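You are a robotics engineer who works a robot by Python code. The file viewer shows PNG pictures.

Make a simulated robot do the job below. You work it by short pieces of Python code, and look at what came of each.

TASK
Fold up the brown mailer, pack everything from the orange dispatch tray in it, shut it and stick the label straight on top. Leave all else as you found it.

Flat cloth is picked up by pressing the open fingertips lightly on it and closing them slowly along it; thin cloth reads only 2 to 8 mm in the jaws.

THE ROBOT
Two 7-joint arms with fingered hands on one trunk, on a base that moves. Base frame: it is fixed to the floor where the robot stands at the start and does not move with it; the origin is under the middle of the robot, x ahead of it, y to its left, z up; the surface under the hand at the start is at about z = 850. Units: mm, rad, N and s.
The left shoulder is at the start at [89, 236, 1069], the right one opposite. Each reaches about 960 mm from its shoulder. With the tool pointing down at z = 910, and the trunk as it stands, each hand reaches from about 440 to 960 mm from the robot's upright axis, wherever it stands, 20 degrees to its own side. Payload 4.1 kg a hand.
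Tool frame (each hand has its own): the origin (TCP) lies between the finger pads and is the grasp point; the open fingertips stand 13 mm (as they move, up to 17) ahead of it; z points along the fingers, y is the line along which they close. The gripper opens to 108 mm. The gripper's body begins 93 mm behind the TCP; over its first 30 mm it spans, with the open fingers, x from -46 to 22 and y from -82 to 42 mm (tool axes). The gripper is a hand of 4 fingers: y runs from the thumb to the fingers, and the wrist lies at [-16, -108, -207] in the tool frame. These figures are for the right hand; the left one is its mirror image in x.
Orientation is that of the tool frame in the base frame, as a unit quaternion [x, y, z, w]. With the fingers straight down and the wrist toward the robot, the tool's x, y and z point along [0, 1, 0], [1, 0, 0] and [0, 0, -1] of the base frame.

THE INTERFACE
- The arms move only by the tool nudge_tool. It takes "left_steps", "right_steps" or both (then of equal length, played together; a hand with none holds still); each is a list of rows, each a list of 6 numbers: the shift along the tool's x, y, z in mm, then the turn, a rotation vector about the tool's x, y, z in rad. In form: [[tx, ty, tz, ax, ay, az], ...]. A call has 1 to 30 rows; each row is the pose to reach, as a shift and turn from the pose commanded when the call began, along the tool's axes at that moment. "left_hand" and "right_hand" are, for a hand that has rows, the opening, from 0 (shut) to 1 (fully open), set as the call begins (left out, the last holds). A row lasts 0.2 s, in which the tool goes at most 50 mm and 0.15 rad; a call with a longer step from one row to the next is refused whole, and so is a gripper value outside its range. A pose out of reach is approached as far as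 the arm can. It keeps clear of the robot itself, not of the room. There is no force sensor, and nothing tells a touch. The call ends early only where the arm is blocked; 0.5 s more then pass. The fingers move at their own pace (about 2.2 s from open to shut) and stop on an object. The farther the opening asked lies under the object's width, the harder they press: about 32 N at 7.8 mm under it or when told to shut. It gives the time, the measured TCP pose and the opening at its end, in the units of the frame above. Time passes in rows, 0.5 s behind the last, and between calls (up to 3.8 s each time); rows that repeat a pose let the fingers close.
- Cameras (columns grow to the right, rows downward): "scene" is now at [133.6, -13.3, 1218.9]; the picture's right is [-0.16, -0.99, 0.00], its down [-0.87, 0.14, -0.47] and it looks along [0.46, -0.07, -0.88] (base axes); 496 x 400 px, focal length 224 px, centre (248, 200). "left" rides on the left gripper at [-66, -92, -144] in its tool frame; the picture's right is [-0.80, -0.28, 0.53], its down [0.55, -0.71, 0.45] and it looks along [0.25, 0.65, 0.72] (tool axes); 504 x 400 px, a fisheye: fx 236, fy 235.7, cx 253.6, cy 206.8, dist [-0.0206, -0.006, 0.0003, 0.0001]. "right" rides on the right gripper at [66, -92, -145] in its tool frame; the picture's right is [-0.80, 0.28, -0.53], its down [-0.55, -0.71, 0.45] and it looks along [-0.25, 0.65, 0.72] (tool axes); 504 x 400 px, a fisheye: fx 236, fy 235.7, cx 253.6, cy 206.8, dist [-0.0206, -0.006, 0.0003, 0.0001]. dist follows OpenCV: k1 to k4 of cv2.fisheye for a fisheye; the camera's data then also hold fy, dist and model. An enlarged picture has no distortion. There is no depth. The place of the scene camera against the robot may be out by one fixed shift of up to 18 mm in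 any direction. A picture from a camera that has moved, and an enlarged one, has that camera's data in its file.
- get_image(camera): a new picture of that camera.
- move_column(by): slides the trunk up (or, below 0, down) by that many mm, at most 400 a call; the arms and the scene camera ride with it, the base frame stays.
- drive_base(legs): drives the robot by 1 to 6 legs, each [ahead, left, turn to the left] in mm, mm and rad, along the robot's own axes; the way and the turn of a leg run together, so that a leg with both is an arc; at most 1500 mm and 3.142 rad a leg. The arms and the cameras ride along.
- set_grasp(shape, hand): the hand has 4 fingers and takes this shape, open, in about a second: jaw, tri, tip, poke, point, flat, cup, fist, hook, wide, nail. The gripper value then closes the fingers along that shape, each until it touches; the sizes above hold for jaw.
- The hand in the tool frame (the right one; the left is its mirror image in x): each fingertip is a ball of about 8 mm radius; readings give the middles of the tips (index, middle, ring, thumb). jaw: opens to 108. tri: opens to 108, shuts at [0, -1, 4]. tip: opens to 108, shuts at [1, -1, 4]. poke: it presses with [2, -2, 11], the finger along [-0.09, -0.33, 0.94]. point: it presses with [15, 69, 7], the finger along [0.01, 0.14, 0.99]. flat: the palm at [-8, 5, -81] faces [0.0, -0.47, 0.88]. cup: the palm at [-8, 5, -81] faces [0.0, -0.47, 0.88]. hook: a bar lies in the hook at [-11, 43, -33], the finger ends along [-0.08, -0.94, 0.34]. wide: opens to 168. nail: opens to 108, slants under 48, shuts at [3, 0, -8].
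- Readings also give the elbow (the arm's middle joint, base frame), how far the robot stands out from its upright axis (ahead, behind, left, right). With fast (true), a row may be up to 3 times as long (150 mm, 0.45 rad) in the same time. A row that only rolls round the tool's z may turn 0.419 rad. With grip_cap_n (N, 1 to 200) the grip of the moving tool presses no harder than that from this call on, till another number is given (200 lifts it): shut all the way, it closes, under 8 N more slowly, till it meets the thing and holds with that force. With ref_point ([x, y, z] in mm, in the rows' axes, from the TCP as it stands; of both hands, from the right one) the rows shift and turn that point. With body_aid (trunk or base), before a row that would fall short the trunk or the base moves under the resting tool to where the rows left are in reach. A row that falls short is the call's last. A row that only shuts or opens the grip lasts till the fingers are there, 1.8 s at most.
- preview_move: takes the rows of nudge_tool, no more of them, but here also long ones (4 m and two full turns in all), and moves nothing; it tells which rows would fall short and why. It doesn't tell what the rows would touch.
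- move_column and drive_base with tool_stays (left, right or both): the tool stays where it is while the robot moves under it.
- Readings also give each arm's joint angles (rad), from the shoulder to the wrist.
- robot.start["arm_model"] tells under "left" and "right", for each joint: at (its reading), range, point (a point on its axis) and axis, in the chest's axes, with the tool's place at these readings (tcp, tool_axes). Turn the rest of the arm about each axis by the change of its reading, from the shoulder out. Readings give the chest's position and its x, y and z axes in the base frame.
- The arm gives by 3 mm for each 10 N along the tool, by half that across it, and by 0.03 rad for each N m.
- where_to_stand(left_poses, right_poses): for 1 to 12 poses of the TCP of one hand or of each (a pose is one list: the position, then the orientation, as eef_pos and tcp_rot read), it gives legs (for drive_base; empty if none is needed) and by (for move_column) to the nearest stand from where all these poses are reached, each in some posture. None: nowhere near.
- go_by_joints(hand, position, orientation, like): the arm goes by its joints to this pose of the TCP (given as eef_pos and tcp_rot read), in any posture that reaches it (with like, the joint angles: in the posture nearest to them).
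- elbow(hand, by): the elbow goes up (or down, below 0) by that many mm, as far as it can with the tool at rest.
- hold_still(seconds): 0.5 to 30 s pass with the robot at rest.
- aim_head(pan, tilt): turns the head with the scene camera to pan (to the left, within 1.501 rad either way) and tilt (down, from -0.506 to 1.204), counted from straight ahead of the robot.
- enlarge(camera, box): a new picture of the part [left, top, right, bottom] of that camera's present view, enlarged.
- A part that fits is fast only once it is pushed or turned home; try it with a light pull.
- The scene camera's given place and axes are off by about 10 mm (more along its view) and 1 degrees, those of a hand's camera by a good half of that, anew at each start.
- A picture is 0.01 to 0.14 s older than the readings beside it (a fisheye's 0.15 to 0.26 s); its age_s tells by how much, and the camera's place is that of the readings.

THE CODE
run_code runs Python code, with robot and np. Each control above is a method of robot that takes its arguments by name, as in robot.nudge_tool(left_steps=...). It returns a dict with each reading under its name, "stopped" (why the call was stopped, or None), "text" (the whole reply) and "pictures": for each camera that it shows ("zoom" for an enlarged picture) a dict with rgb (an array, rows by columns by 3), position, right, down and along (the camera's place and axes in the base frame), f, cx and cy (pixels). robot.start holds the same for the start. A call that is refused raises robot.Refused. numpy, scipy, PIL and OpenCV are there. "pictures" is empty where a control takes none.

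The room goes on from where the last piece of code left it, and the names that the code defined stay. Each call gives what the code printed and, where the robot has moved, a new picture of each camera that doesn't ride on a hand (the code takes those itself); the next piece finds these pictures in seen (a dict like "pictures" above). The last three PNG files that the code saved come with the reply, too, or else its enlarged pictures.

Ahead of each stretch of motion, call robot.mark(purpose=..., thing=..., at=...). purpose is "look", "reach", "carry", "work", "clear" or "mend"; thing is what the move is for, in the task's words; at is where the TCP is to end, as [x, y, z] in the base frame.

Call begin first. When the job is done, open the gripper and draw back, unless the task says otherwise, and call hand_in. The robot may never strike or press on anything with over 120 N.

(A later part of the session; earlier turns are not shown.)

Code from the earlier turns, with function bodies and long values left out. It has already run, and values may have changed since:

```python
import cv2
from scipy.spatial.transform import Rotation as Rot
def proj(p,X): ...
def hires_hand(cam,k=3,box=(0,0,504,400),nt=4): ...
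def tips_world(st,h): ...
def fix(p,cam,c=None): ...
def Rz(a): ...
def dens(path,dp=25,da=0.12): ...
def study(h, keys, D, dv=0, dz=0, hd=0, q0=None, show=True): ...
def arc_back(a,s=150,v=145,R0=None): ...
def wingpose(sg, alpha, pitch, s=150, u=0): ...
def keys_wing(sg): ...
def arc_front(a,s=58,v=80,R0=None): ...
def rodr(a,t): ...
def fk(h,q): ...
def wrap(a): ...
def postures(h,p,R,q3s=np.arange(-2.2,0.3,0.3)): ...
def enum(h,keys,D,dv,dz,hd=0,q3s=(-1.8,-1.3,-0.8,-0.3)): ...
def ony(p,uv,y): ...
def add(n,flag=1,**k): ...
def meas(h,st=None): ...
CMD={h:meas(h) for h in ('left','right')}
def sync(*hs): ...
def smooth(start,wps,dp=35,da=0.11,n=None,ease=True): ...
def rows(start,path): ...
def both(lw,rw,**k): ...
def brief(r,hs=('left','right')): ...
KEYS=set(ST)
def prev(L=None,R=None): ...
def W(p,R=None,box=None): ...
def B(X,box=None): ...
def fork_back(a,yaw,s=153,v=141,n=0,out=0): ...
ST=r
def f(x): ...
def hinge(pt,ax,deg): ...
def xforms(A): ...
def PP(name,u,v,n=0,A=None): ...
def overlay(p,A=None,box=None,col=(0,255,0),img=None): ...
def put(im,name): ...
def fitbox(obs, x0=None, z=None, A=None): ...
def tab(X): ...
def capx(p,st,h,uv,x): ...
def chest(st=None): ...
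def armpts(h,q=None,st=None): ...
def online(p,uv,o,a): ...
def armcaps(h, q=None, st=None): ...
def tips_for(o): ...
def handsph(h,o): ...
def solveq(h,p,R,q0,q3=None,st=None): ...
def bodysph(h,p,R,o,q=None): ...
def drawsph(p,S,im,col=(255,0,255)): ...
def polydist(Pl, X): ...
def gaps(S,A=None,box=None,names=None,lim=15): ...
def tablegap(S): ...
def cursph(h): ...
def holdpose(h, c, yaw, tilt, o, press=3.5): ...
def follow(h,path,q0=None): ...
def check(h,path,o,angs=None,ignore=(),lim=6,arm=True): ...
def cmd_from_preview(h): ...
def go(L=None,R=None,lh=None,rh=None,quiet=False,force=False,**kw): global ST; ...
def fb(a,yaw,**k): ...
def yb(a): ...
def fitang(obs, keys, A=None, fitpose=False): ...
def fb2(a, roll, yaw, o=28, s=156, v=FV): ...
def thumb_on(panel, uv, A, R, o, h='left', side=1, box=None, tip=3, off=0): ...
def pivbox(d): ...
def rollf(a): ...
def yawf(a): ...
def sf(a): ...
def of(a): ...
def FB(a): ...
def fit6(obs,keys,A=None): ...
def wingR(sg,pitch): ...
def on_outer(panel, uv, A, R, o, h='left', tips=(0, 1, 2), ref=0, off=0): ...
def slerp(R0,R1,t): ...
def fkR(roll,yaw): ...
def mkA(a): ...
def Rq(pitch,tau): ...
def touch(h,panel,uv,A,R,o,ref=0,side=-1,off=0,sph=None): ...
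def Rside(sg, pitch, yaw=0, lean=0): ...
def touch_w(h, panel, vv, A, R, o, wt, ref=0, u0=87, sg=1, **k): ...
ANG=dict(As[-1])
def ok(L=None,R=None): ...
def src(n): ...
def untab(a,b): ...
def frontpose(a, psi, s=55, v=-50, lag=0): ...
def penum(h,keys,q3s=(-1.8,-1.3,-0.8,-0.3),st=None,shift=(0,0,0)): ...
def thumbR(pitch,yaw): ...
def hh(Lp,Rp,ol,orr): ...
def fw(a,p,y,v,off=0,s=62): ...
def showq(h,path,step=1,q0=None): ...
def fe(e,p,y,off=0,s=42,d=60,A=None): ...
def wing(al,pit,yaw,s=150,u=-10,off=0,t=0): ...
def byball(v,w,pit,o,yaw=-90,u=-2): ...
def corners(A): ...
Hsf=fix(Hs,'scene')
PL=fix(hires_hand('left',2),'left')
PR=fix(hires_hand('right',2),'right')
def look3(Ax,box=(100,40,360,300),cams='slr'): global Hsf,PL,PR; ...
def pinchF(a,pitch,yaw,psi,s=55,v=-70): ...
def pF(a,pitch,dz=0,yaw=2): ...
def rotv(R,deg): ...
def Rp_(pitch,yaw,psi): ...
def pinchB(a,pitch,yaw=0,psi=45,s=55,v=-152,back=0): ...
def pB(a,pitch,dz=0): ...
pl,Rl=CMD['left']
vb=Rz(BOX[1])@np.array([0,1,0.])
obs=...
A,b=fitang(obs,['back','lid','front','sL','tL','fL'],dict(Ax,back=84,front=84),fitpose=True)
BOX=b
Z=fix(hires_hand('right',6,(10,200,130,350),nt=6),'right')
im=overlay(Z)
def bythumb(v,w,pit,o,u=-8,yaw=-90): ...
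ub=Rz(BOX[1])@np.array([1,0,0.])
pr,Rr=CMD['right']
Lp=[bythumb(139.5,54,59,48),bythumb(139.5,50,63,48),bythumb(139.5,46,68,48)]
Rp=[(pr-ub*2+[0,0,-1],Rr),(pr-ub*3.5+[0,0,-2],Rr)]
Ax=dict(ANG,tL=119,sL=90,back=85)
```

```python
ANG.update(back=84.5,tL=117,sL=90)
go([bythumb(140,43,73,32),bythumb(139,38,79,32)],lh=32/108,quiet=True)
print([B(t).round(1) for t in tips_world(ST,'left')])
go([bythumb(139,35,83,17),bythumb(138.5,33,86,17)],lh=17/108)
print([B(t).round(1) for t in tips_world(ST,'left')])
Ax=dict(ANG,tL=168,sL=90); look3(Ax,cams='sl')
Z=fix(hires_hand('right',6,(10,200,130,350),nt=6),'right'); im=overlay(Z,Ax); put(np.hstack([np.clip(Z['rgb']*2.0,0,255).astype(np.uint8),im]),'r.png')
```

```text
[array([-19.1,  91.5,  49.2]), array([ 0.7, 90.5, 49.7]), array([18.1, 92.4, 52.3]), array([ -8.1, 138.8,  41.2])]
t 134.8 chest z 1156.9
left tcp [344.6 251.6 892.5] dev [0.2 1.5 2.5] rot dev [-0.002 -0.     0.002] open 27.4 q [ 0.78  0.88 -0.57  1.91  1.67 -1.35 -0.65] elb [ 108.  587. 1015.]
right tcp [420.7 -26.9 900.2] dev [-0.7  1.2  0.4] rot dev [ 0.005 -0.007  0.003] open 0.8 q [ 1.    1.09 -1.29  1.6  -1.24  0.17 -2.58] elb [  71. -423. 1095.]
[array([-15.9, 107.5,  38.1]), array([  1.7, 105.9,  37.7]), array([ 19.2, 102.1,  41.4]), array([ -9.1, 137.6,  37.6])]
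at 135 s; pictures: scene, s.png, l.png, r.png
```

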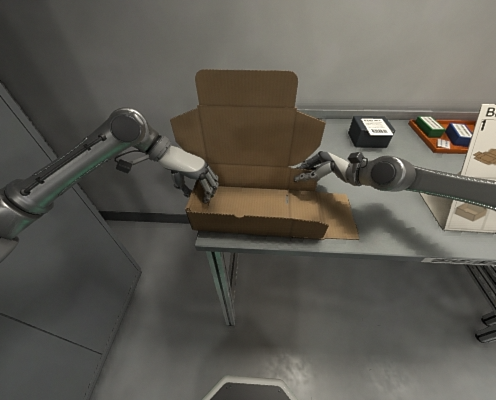

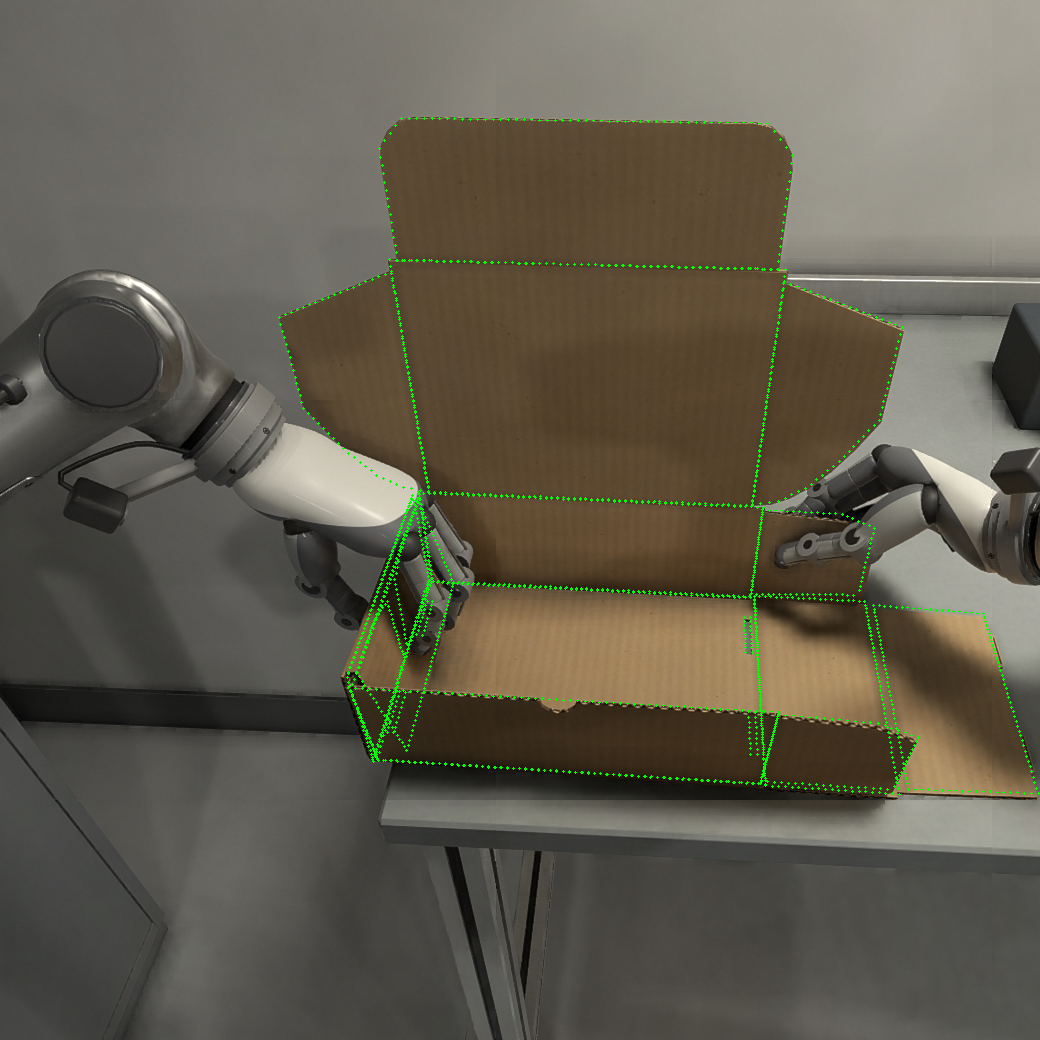

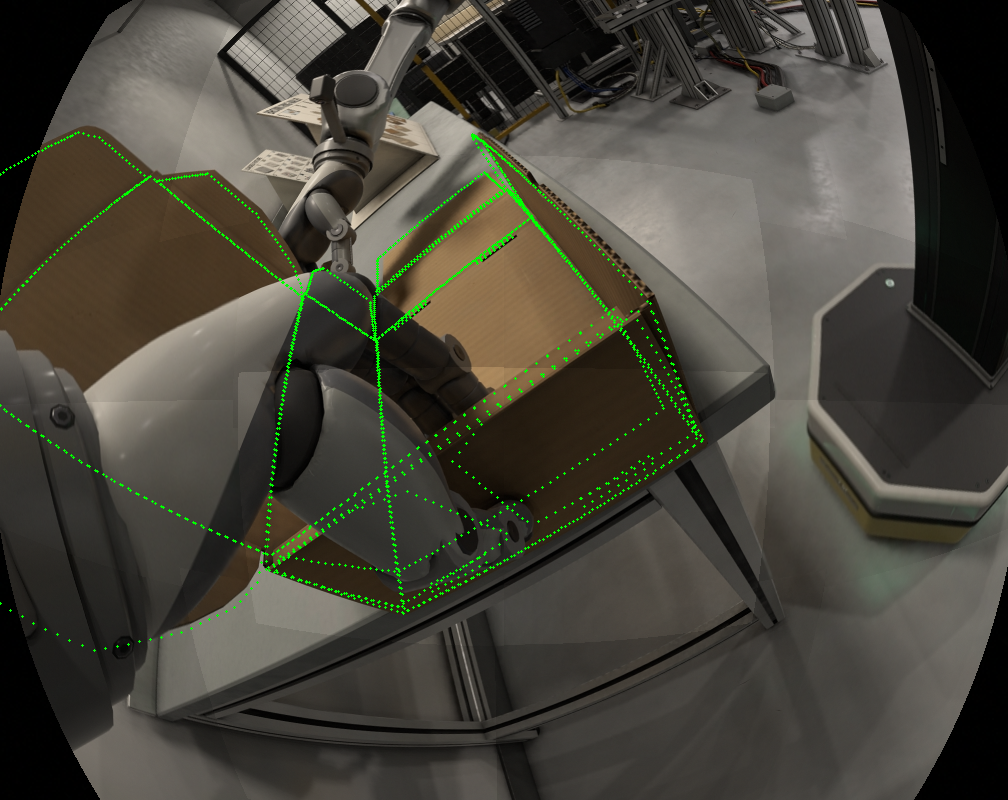

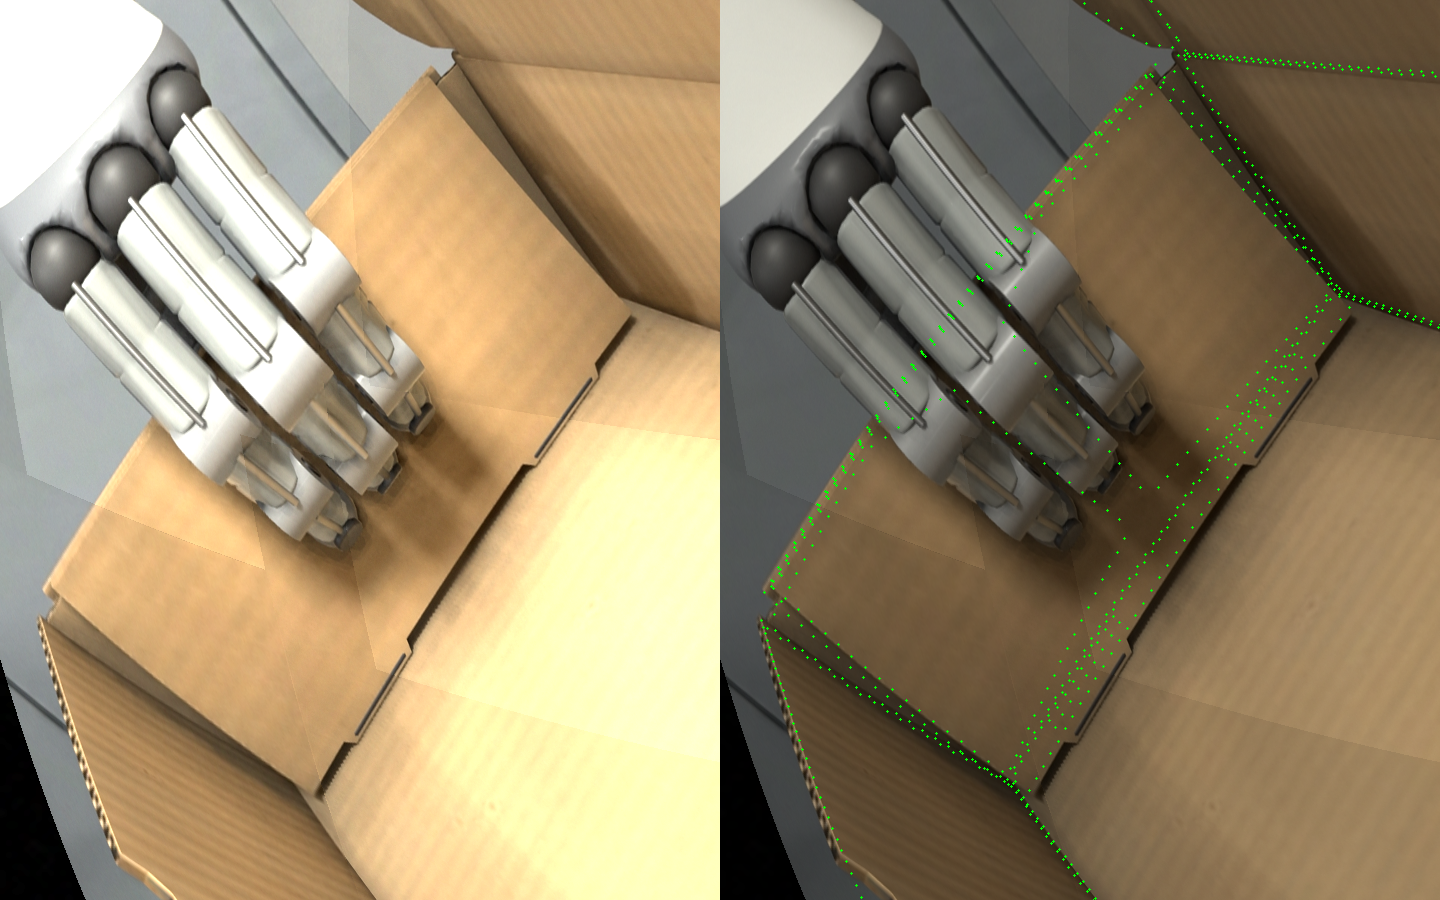

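```python
R9=thumbR(88,-90)
Lp=[W((-10,123.5,38),thumbR(87,-90)),W((-10,124.5,39),R9),W((-10,124.5,39),R9),W((-10,124.5,39),R9)]
print(B(CMD['left'][0]))
r=go(Lp,lh=0)
print([B(t).round(1) for t in tips_world(ST,'left')])
Ax=dict(ANG,tL=180,sL=90); look3(Ax,cams='s')
Z=fix(hires_hand('right',6,(10,200,130,350),nt=6),'right'); im=overlay(Z,Ax); put(np.hstack([np.clip(Z['rgb']*2.0,0,255).astype(np.uint8),im]),'r.png')
```

```text
[ -8.214 123.639  37.047]
t 136.1 chest z 1156.8
left tcp [342.2 251.5 894.1] dev [-0.5  0.4  2.1] rot dev [-0.001  0.003  0.002] open 19.4 q [ 0.79  0.89 -0.59  1.92  1.65 -1.36 -0.62] elb [ 111.  583. 1020.]
right tcp [421.1 -26.9 900.2] dev [-0.3  1.2  0.4] rot dev [ 0.005 -0.007  0.003] open 0.5 q [ 1.    1.09 -1.29  1.6  -1.24  0.17 -2.58] elb [  71. -423. 1095.]
[array([-18.7, 109.2,  38.2]), array([ -0.3, 108.9,  38.7]), array([ 16.9, 107.9,  43. ]), array([-11.6, 135.4,  39.5])]
at 136 s; pictures: scene, s.png, r.png
```

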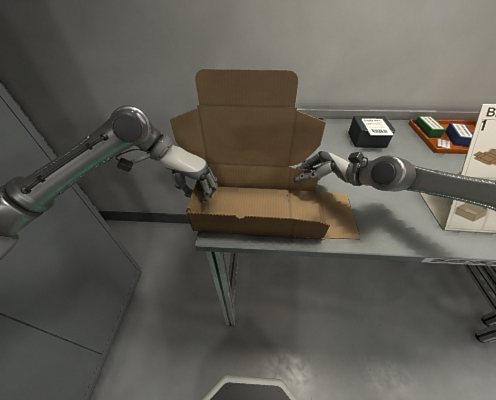

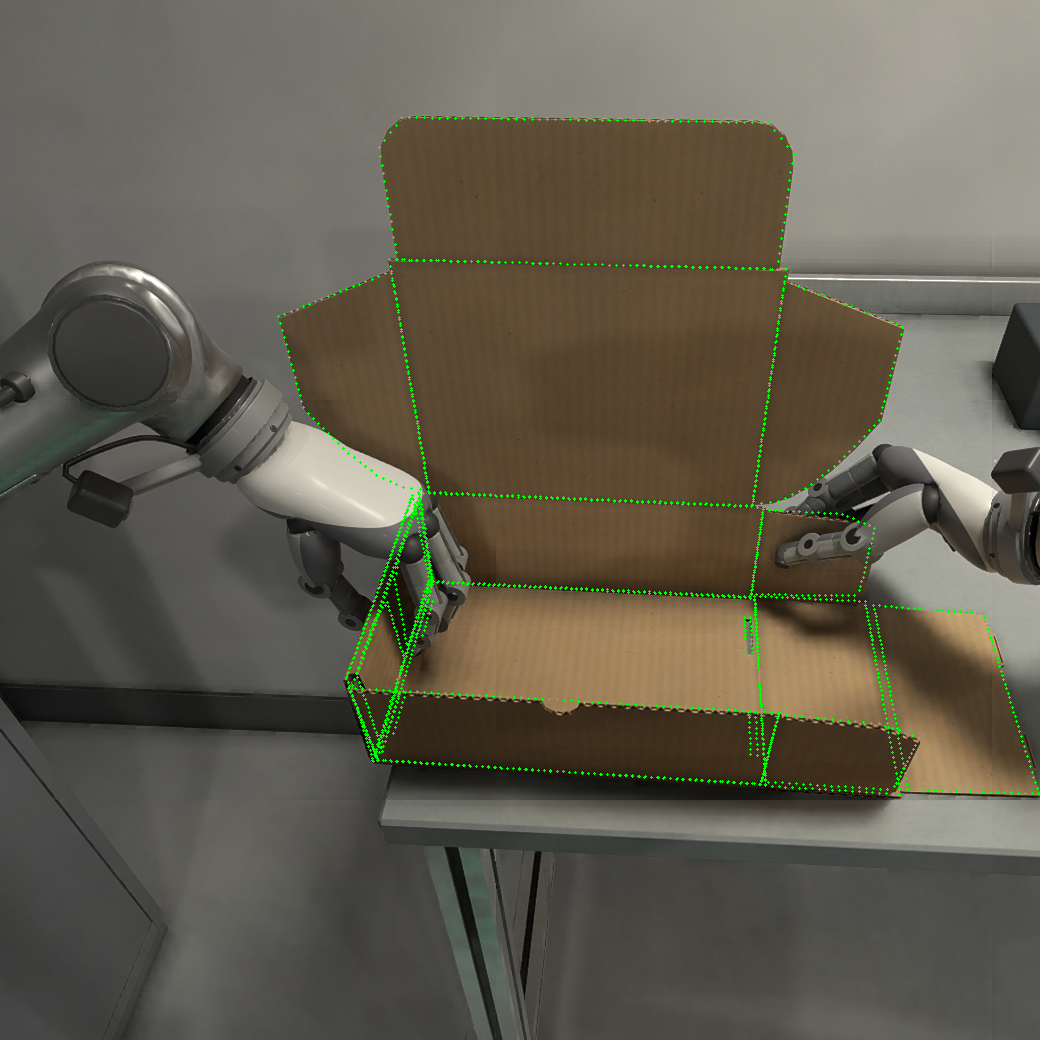

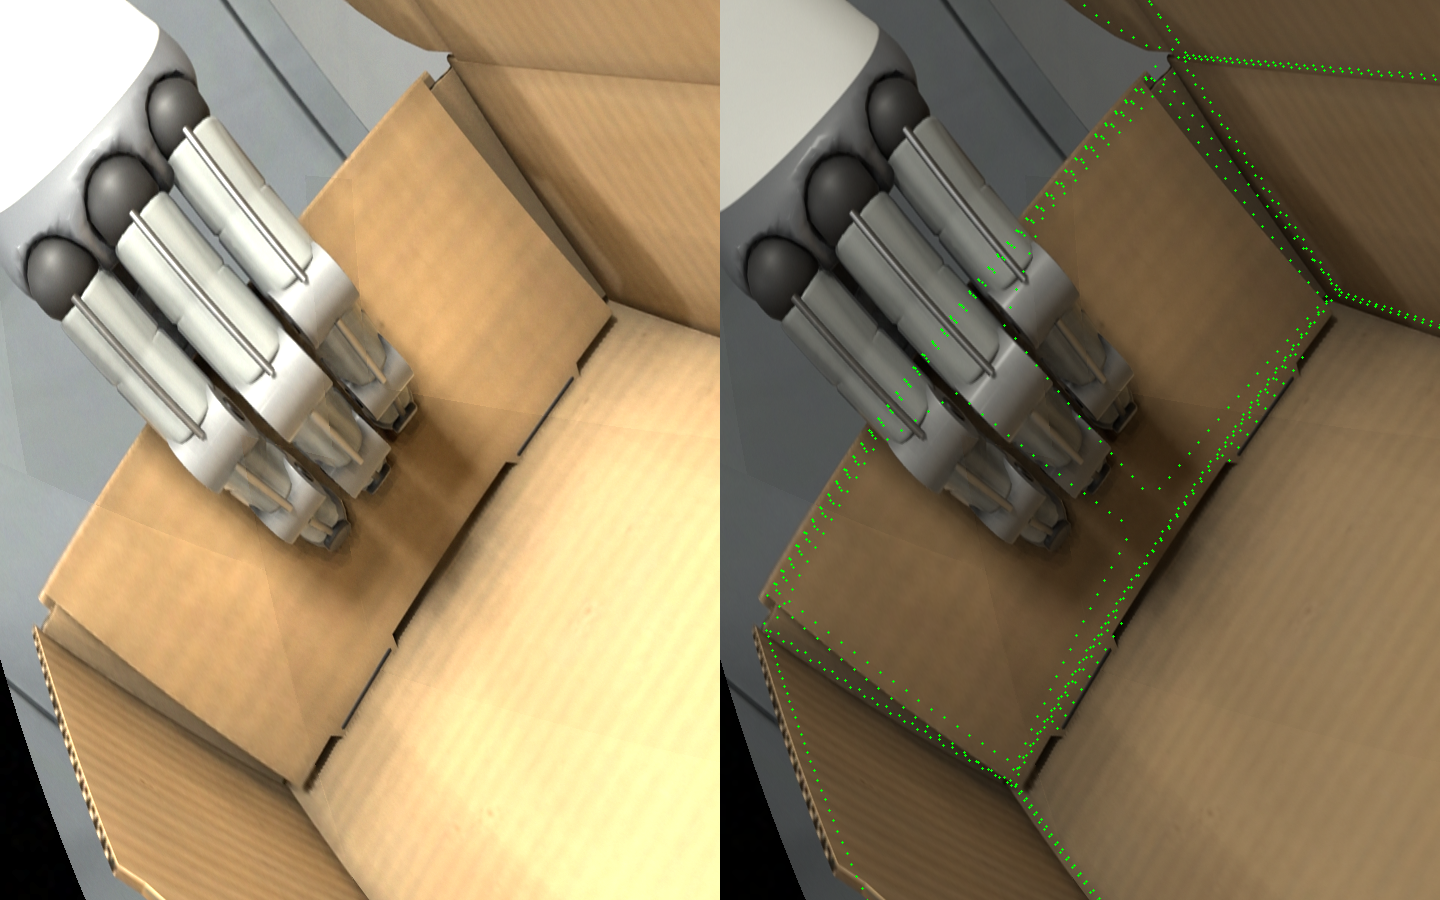

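```python
p0,R0=CMD['left']; th=tips_world(ST,'left')[3]; ub=Rz(BOX[1])@np.array([1,0,0.]); vb=Rz(BOX[1])@np.array([0,1,0.])
def rotabout(pose,c,axis,deg,shift=(0,0,0)):
    Q=Rot.from_rotvec(np.array(axis)*np.radians(deg)).as_matrix(); return c+Q@(pose[0]-c)+np.array(shift),Q@pose[1]
Lp=[rotabout((p0,R0),th,ub,-a,vb*s) for a,s in ((5,0.7),(10,1.4),(15,2))]
print([B(p[0]).round(1) for p in Lp],Lp[-1][1][:,2])
r=go(Lp)
print([B(t).round(1) for t in tips_world(ST,'left')])
Z=fix(hires_hand('right',6,(10,200,130,350),nt=6),'right'); im=overlay(Z,Ax); put(np.hstack([np.clip(Z['rgb']*2.0,0,255).astype(np.uint8),im]),'r.png')
```

```text
[array([-10. , 125.2,  40. ]), array([-10. , 126. ,  40.9]), array([-10. , 126.7,  41.8])] [-0.019 -0.292 -0.956]
t 137.4 chest z 1156.8
left tcp [345.2 253.4 894.8] dev [ 2.3  0.1 -0. ] rot dev [ 0.004 -0.     0.009] open 8.5 q [ 0.67  0.88 -0.45  1.87  1.82 -1.27 -0.79] elb [ 82. 596. 993.]
right tcp [422.  -27.1 901.1] dev [0.6 1.  1.3] rot dev [ 0.007 -0.005  0.003] open 1.0 q [ 1.    1.09 -1.29  1.6  -1.24  0.17 -2.58] elb [  71. -423. 1095.]
[array([-22.6, 114.8,  41.9]), array([  3. , 113.5,  41.3]), array([ 19.7, 113.4,  45.3]), array([ -9.4, 134.1,  38.6])]
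at 137 s; pictures: scene, r.png
```

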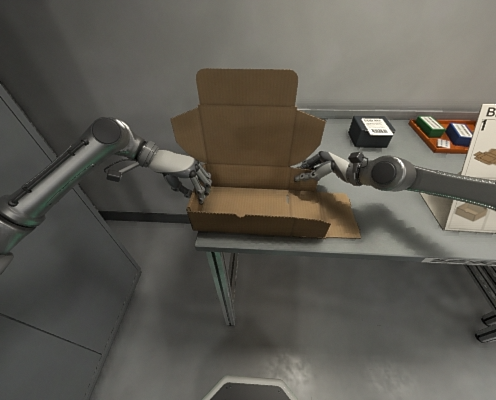

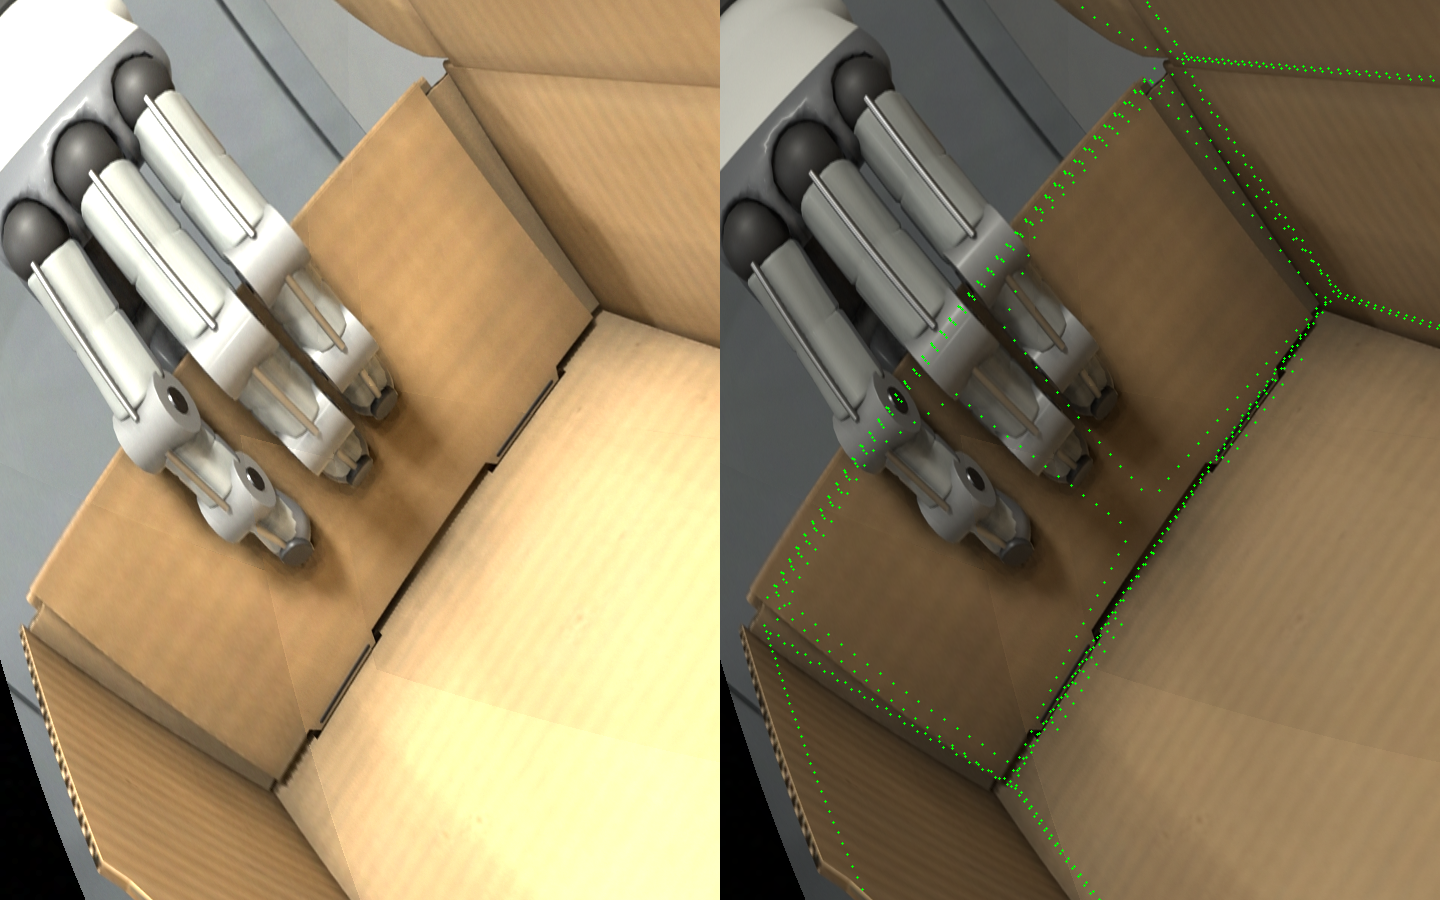

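```python
print(r['text']); print(KEYS)
z1=robot.enlarge(camera='right',box=[52,298,82,328])['pictures']['zoom']; z2=robot.enlarge(camera='right',box=[84,254,114,284])['pictures']['zoom']
put(np.clip(np.hstack([z1['rgb'],z2['rgb']])*2.2,0,255).astype(np.uint8),'r.png')
look3(Ax,cams='sl')
```

```text
t: 137.4
left_eef_pos: [345.2, 253.4, 894.8]
left_tcp_rot: [0.989, -0.028, -0.004, 0.146]
left_opening: 8.5
left_shape: jaw
left_fingertips: [[-15.0, 11.5, 3.4], [10.5, 12.8, 4.4], [27.2, 14.2, 0.6], [-1.7, -7.8, 1.0]]
left_joint angles: [0.668, 0.881, -0.45, 1.866, 1.822, -1.274, -0.789]
left_elbow: [82.5, 595.5, 992.7]
right_eef_pos: [422.0, -27.1, 901.1]
right_tcp_rot: [0.633, 0.636, 0.327, -0.297]
right_opening: 1.0
right_shape: jaw
right_fingertips: [[6.0, 9.4, 3.7], [-10.2, 5.5, 2.6], [-27.8, 3.6, 0.4], [1.3, -4.3, 2.2]]
right_joint angles: [0.997, 1.089, -1.292, 1.599, -1.243, 0.168, -2.581]
right_elbow: [70.9, -423.4, 1094.7]
left joints allow a turn about the tool's z of: [2.618, -3.142]
trunk travel left (down, up): [-664.0, 276.0]
robot x, y, heading: [-246.2, 107.7, -0.036]
stands out: [724.0, 289.0, 584.0, 595.0]
chest position: [-240.9, 109.7, 1156.8]
chest axes: [[0.9993, -0.0383, -0.0038], [0.0383, 0.9993, -0.0003], [0.0038, 0.0001, 1.0]]
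head pan, tilt: [0.051, 0.801]
{'stopped', 'right_joint angles', 'left_eef_pos', 'left_joint angles', 'right_elbow', 'trunk travel left (down, up)', 'robot x, y, heading', 'left_shape', 'right_tcp_rot', 'left_opening', 'right_opening', 'right_shape', 'stands out', 'chest position', 'pictures', 'left_elbow', 'left_tcp_rot', 'head pan, tilt', 'text', 'right_fingertips', 'chest axes', 't', 'right_eef_pos', 'left_fingertips'}
at 137 s; pictures: r.png, s.png, l.png
```

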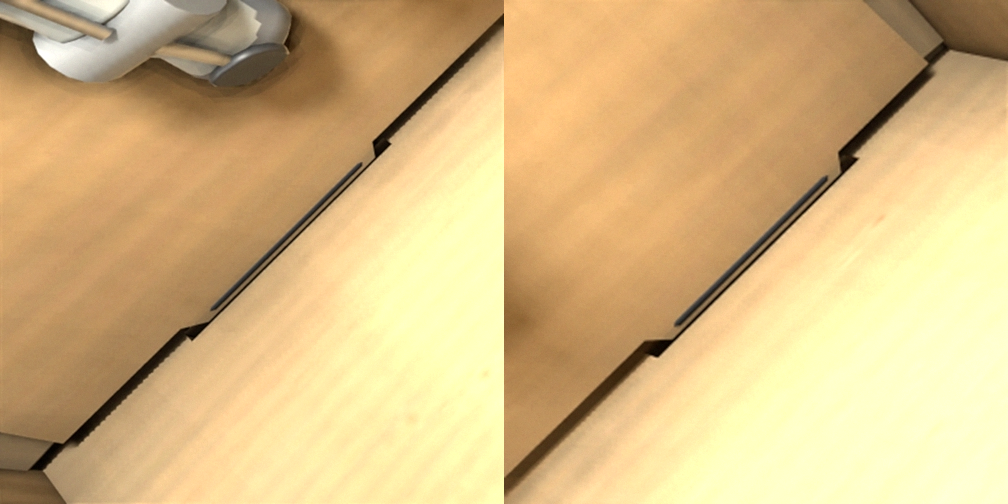

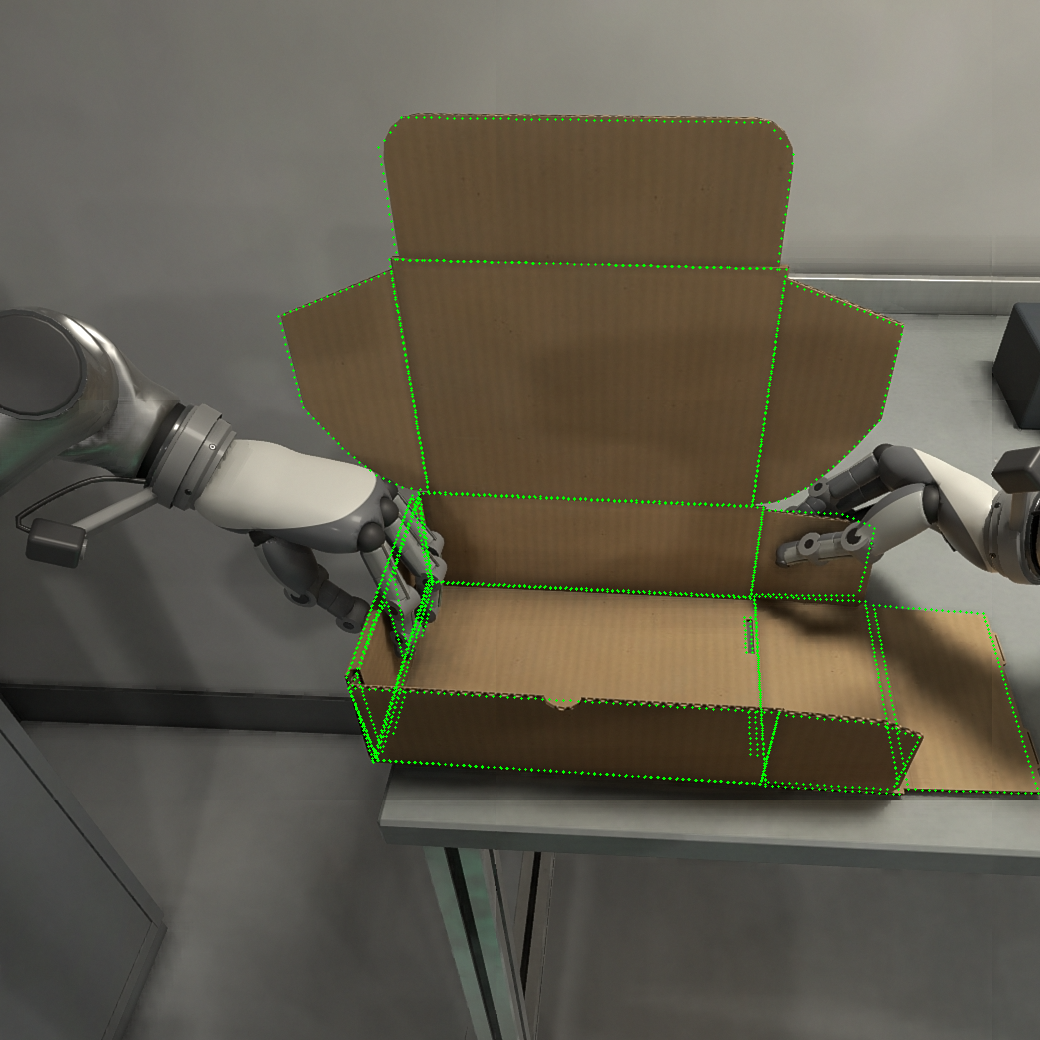

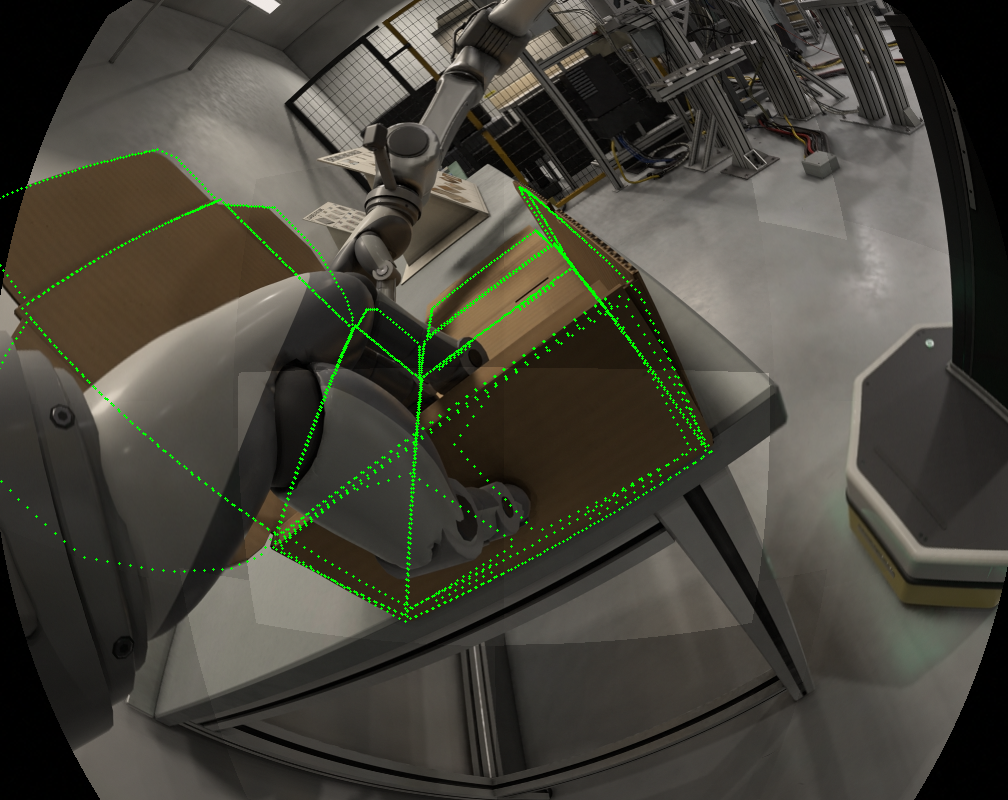

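```python
Lp=[W((-10,126,40),thumbR(79,-90)),W((-10,125.5,38),thumbR(86,-90)),W((-10,125,35.5),thumbR(92,-90)),W((-10,125,33),thumbR(95,-90))]
robot.mark(purpose='work',thing='left inner wall of the brown mailer (press the tabs into the slots)',at=[float(x) for x in Lp[-1][0]])
r=go(Lp)
print([B(t).round(1) for t in tips_world(ST,'left')])
def tabs_zoom(cam,pts,name='r.png',h=15,gain=2.2):
    P=fix(robot.get_image(camera=cam)['pictures'][cam],cam); ims=[]
    for X in pts:
        u,v=proj(P,W(X)); u=int(np.clip(u,h,P['rgb'].shape[1]-h)); v=int(np.clip(v,h,400-h))
        z=robot.enlarge(camera=cam,box=[u-h,v-h,u+h,v+h])['pictures']['zoom']['rgb']; ims.append(cv2.resize(z,(500,500)))
    put(np.clip(np.hstack(ims)*gain,0,255).astype(np.uint8),name)
tabs_zoom('right',[(-46,121,0),(46,121,0),(84,122,80)])
look3(Ax,cams='s')
```

```text
t 138.7 chest z 1156.3
left tcp [342.1 250.4 893.7] dev [-0.6 -1.2  7.7] rot dev [-0.005 -0.007 -0.005] open 10.9 q [ 0.85  0.88 -0.66  1.94  1.58 -1.42 -0.55] elb [ 122.  577. 1032.]
right tcp [421.7 -28.8 901. ] dev [ 0.3 -0.7  1.2] rot dev [ 0.005 -0.006  0.002] open 0.9 q [ 1.    1.09 -1.29  1.59 -1.24  0.17 -2.58] elb [  72. -422. 1097.]
[array([-12.8, 114.2,  38. ]), array([  0.5, 112.8,  37.2]), array([ 15.8, 111.8,  41.1]), array([-11.5, 132.9,  39.3])]
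at 139 s; pictures: scene, r.png, s.png
```

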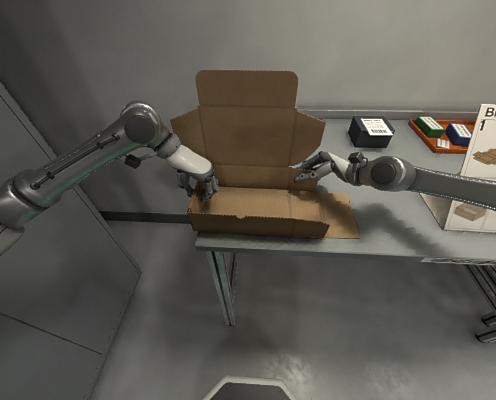

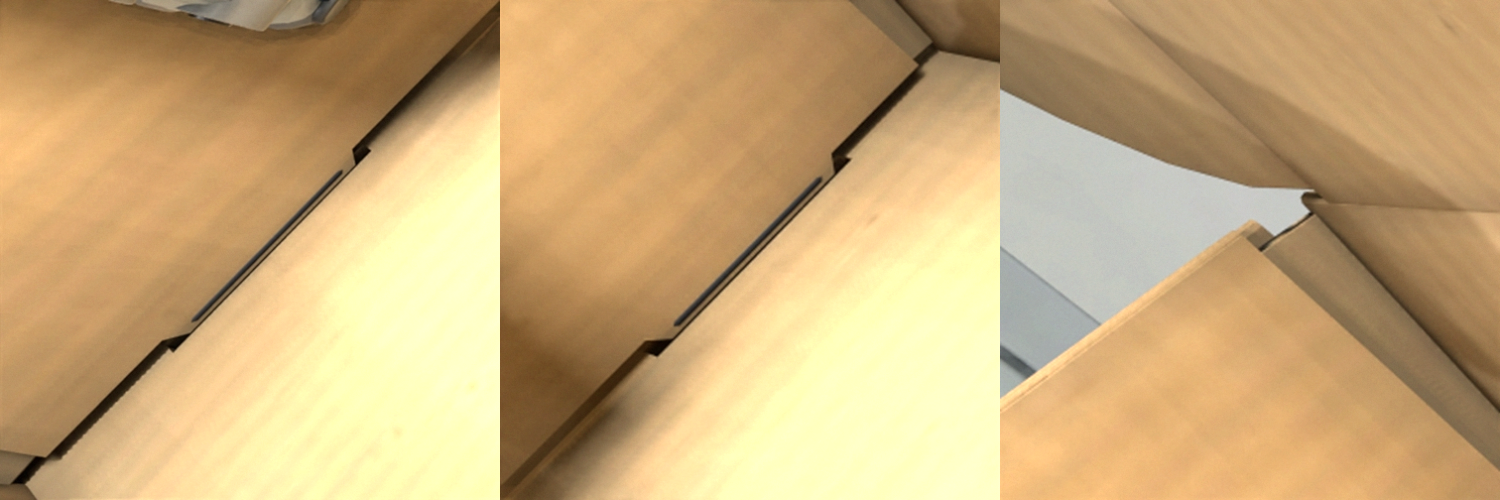

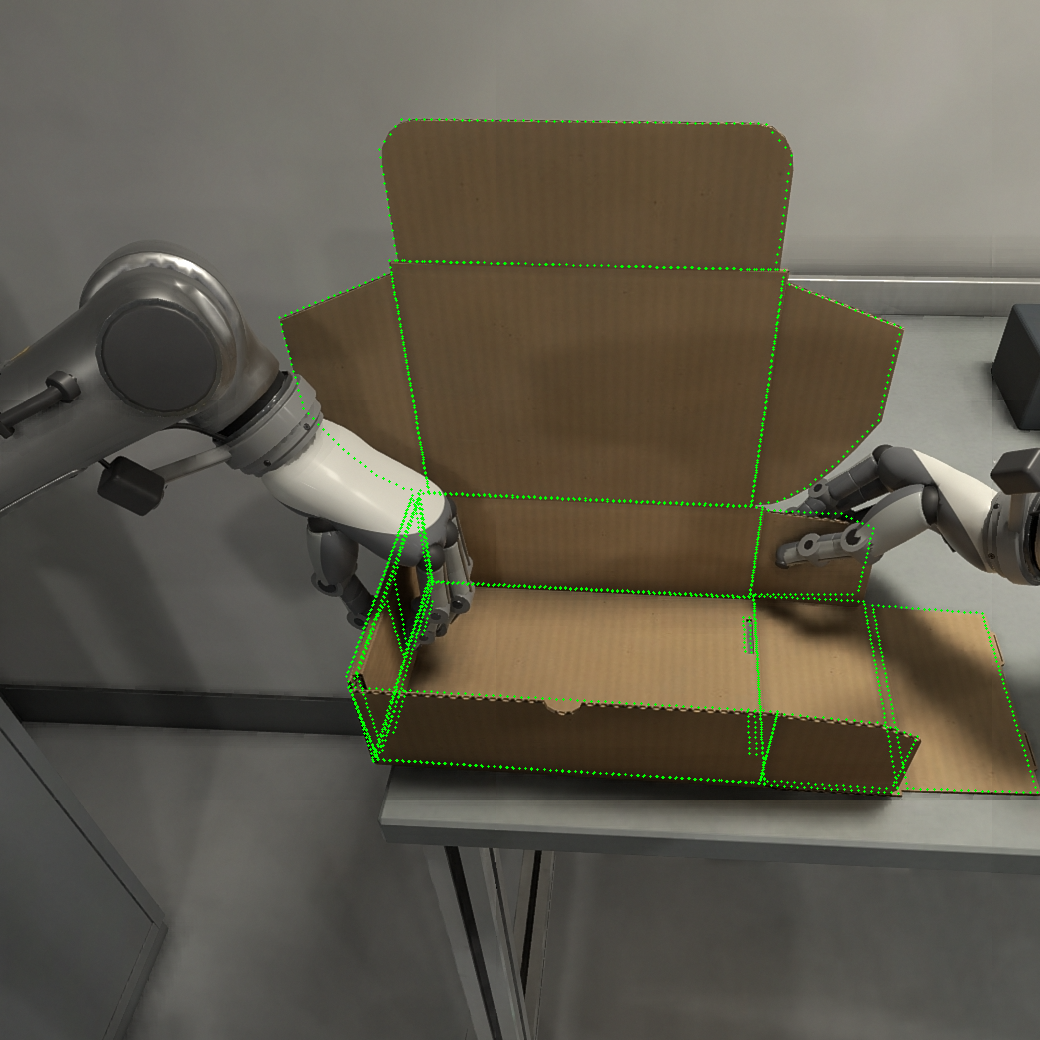

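```python
Lp=[W((-10,124.5,38),thumbR(92,-90)),W((-10,123,39),thumbR(90,-90)),W((-10,121,39),thumbR(90,-90))]
r=go(Lp,lh=30/108)
print([B(t).round(1) for t in tips_world(ST,'left')])
tabs_zoom('right',[(-46,121,0),(46,121,0),(0,122,42)])
look3(Ax,cams='sl')
```

```text
t 140.6 chest z 1155.5
left tcp [341.2 248.1 893.3] dev [-1.3  0.5  1.3] rot dev [ 0.     0.004 -0.   ] open 31.3 q [ 0.81  0.88 -0.62  1.94  1.63 -1.38 -0.59] elb [ 114.  580. 1023.]
right tcp [422.9 -28.7 899.9] dev [ 1.5 -0.6  0.1] rot dev [ 0.005 -0.006  0.002] open 0.3 q [ 1.    1.09 -1.29  1.6  -1.24  0.17 -2.58] elb [  75. -423. 1095.]
[array([-19.8,  98.6,  35.8]), array([-1.7, 98.3, 35.8]), array([16.3, 98.9, 40.3]), array([ -9.9, 144.2,  37.2])]
at 141 s; pictures: scene, r.png, s.png, l.png
```

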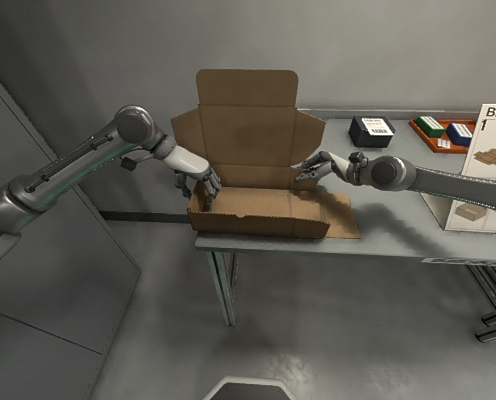

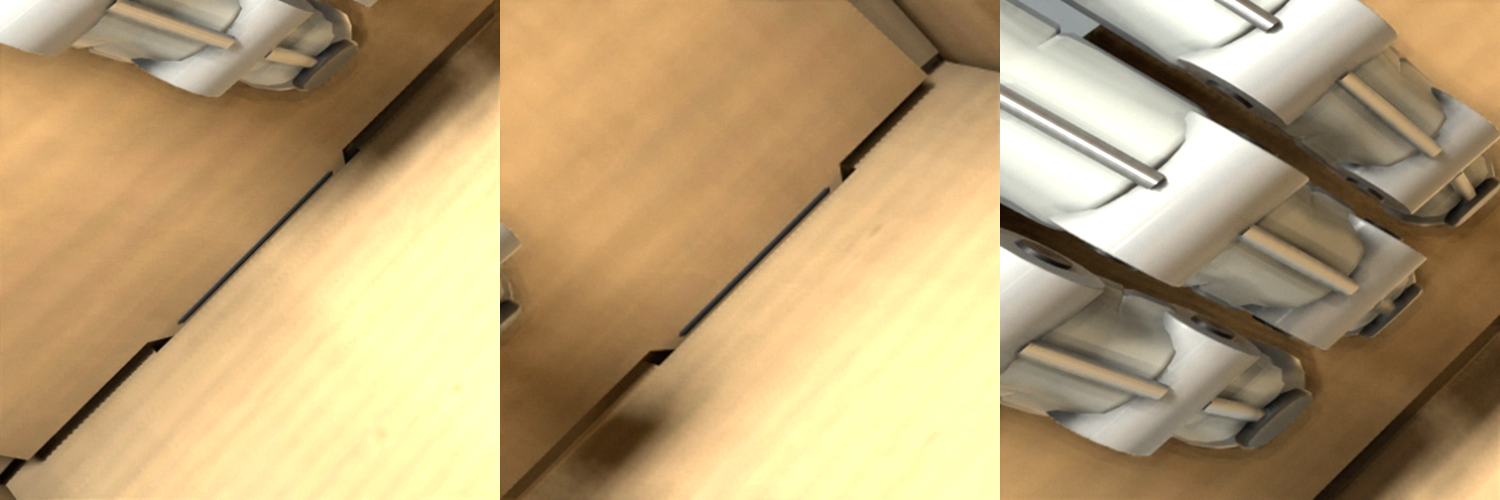

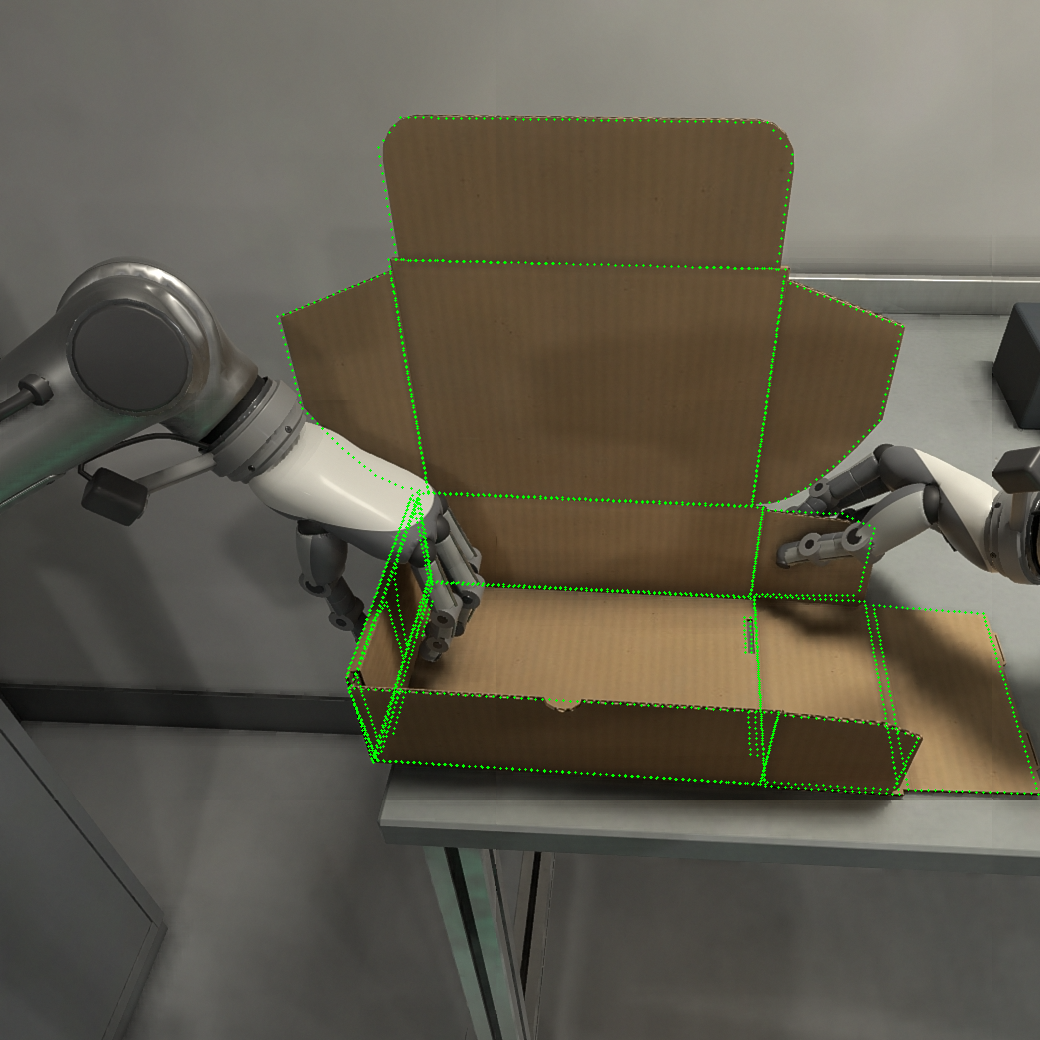

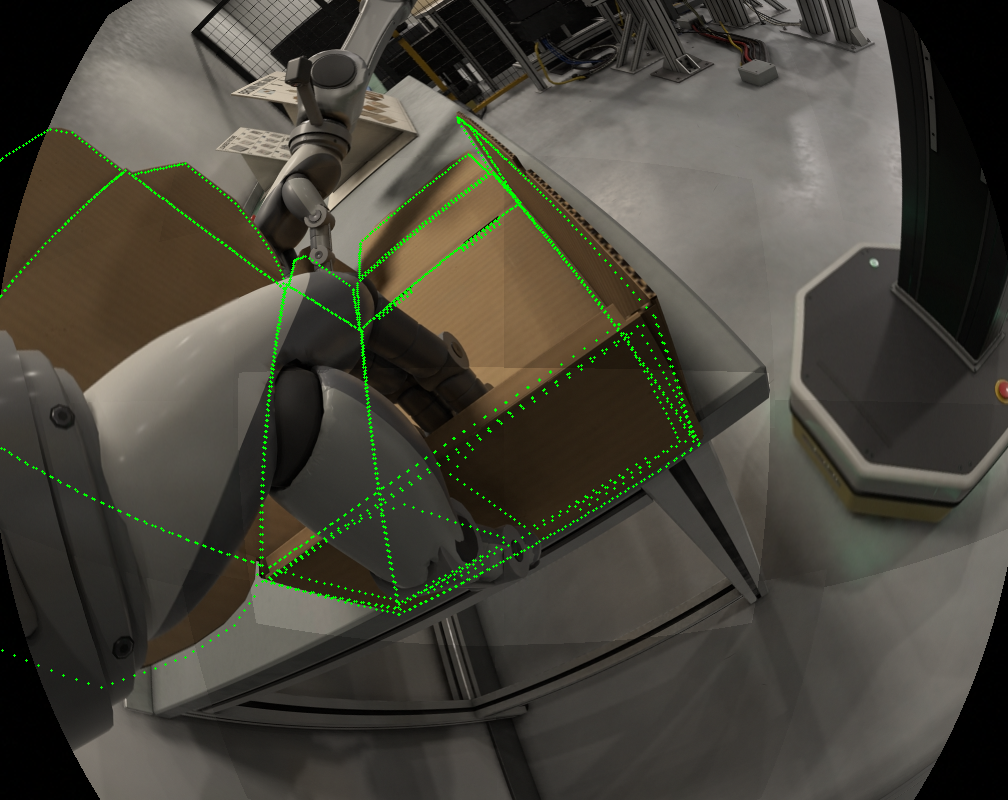

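```python
ANG.update(tL=180,sL=90,eFL=90,eBL=90)
tabs_zoom('left',[(-86,124,83),(84,124,83)],'l.png',h=20,gain=2.2)
tabs_zoom('scene',[(-86,124,80),(-46,-299,0),(46,-299,0)],'s.png',h=9,gain=1.4)
print(proj(fix(robot.get_image(camera='right')['pictures']['right'],'right'),W((46,-299,0))))
```

```text
[428.121 346.268]
at 141 s; pictures: l.png, s.png
```

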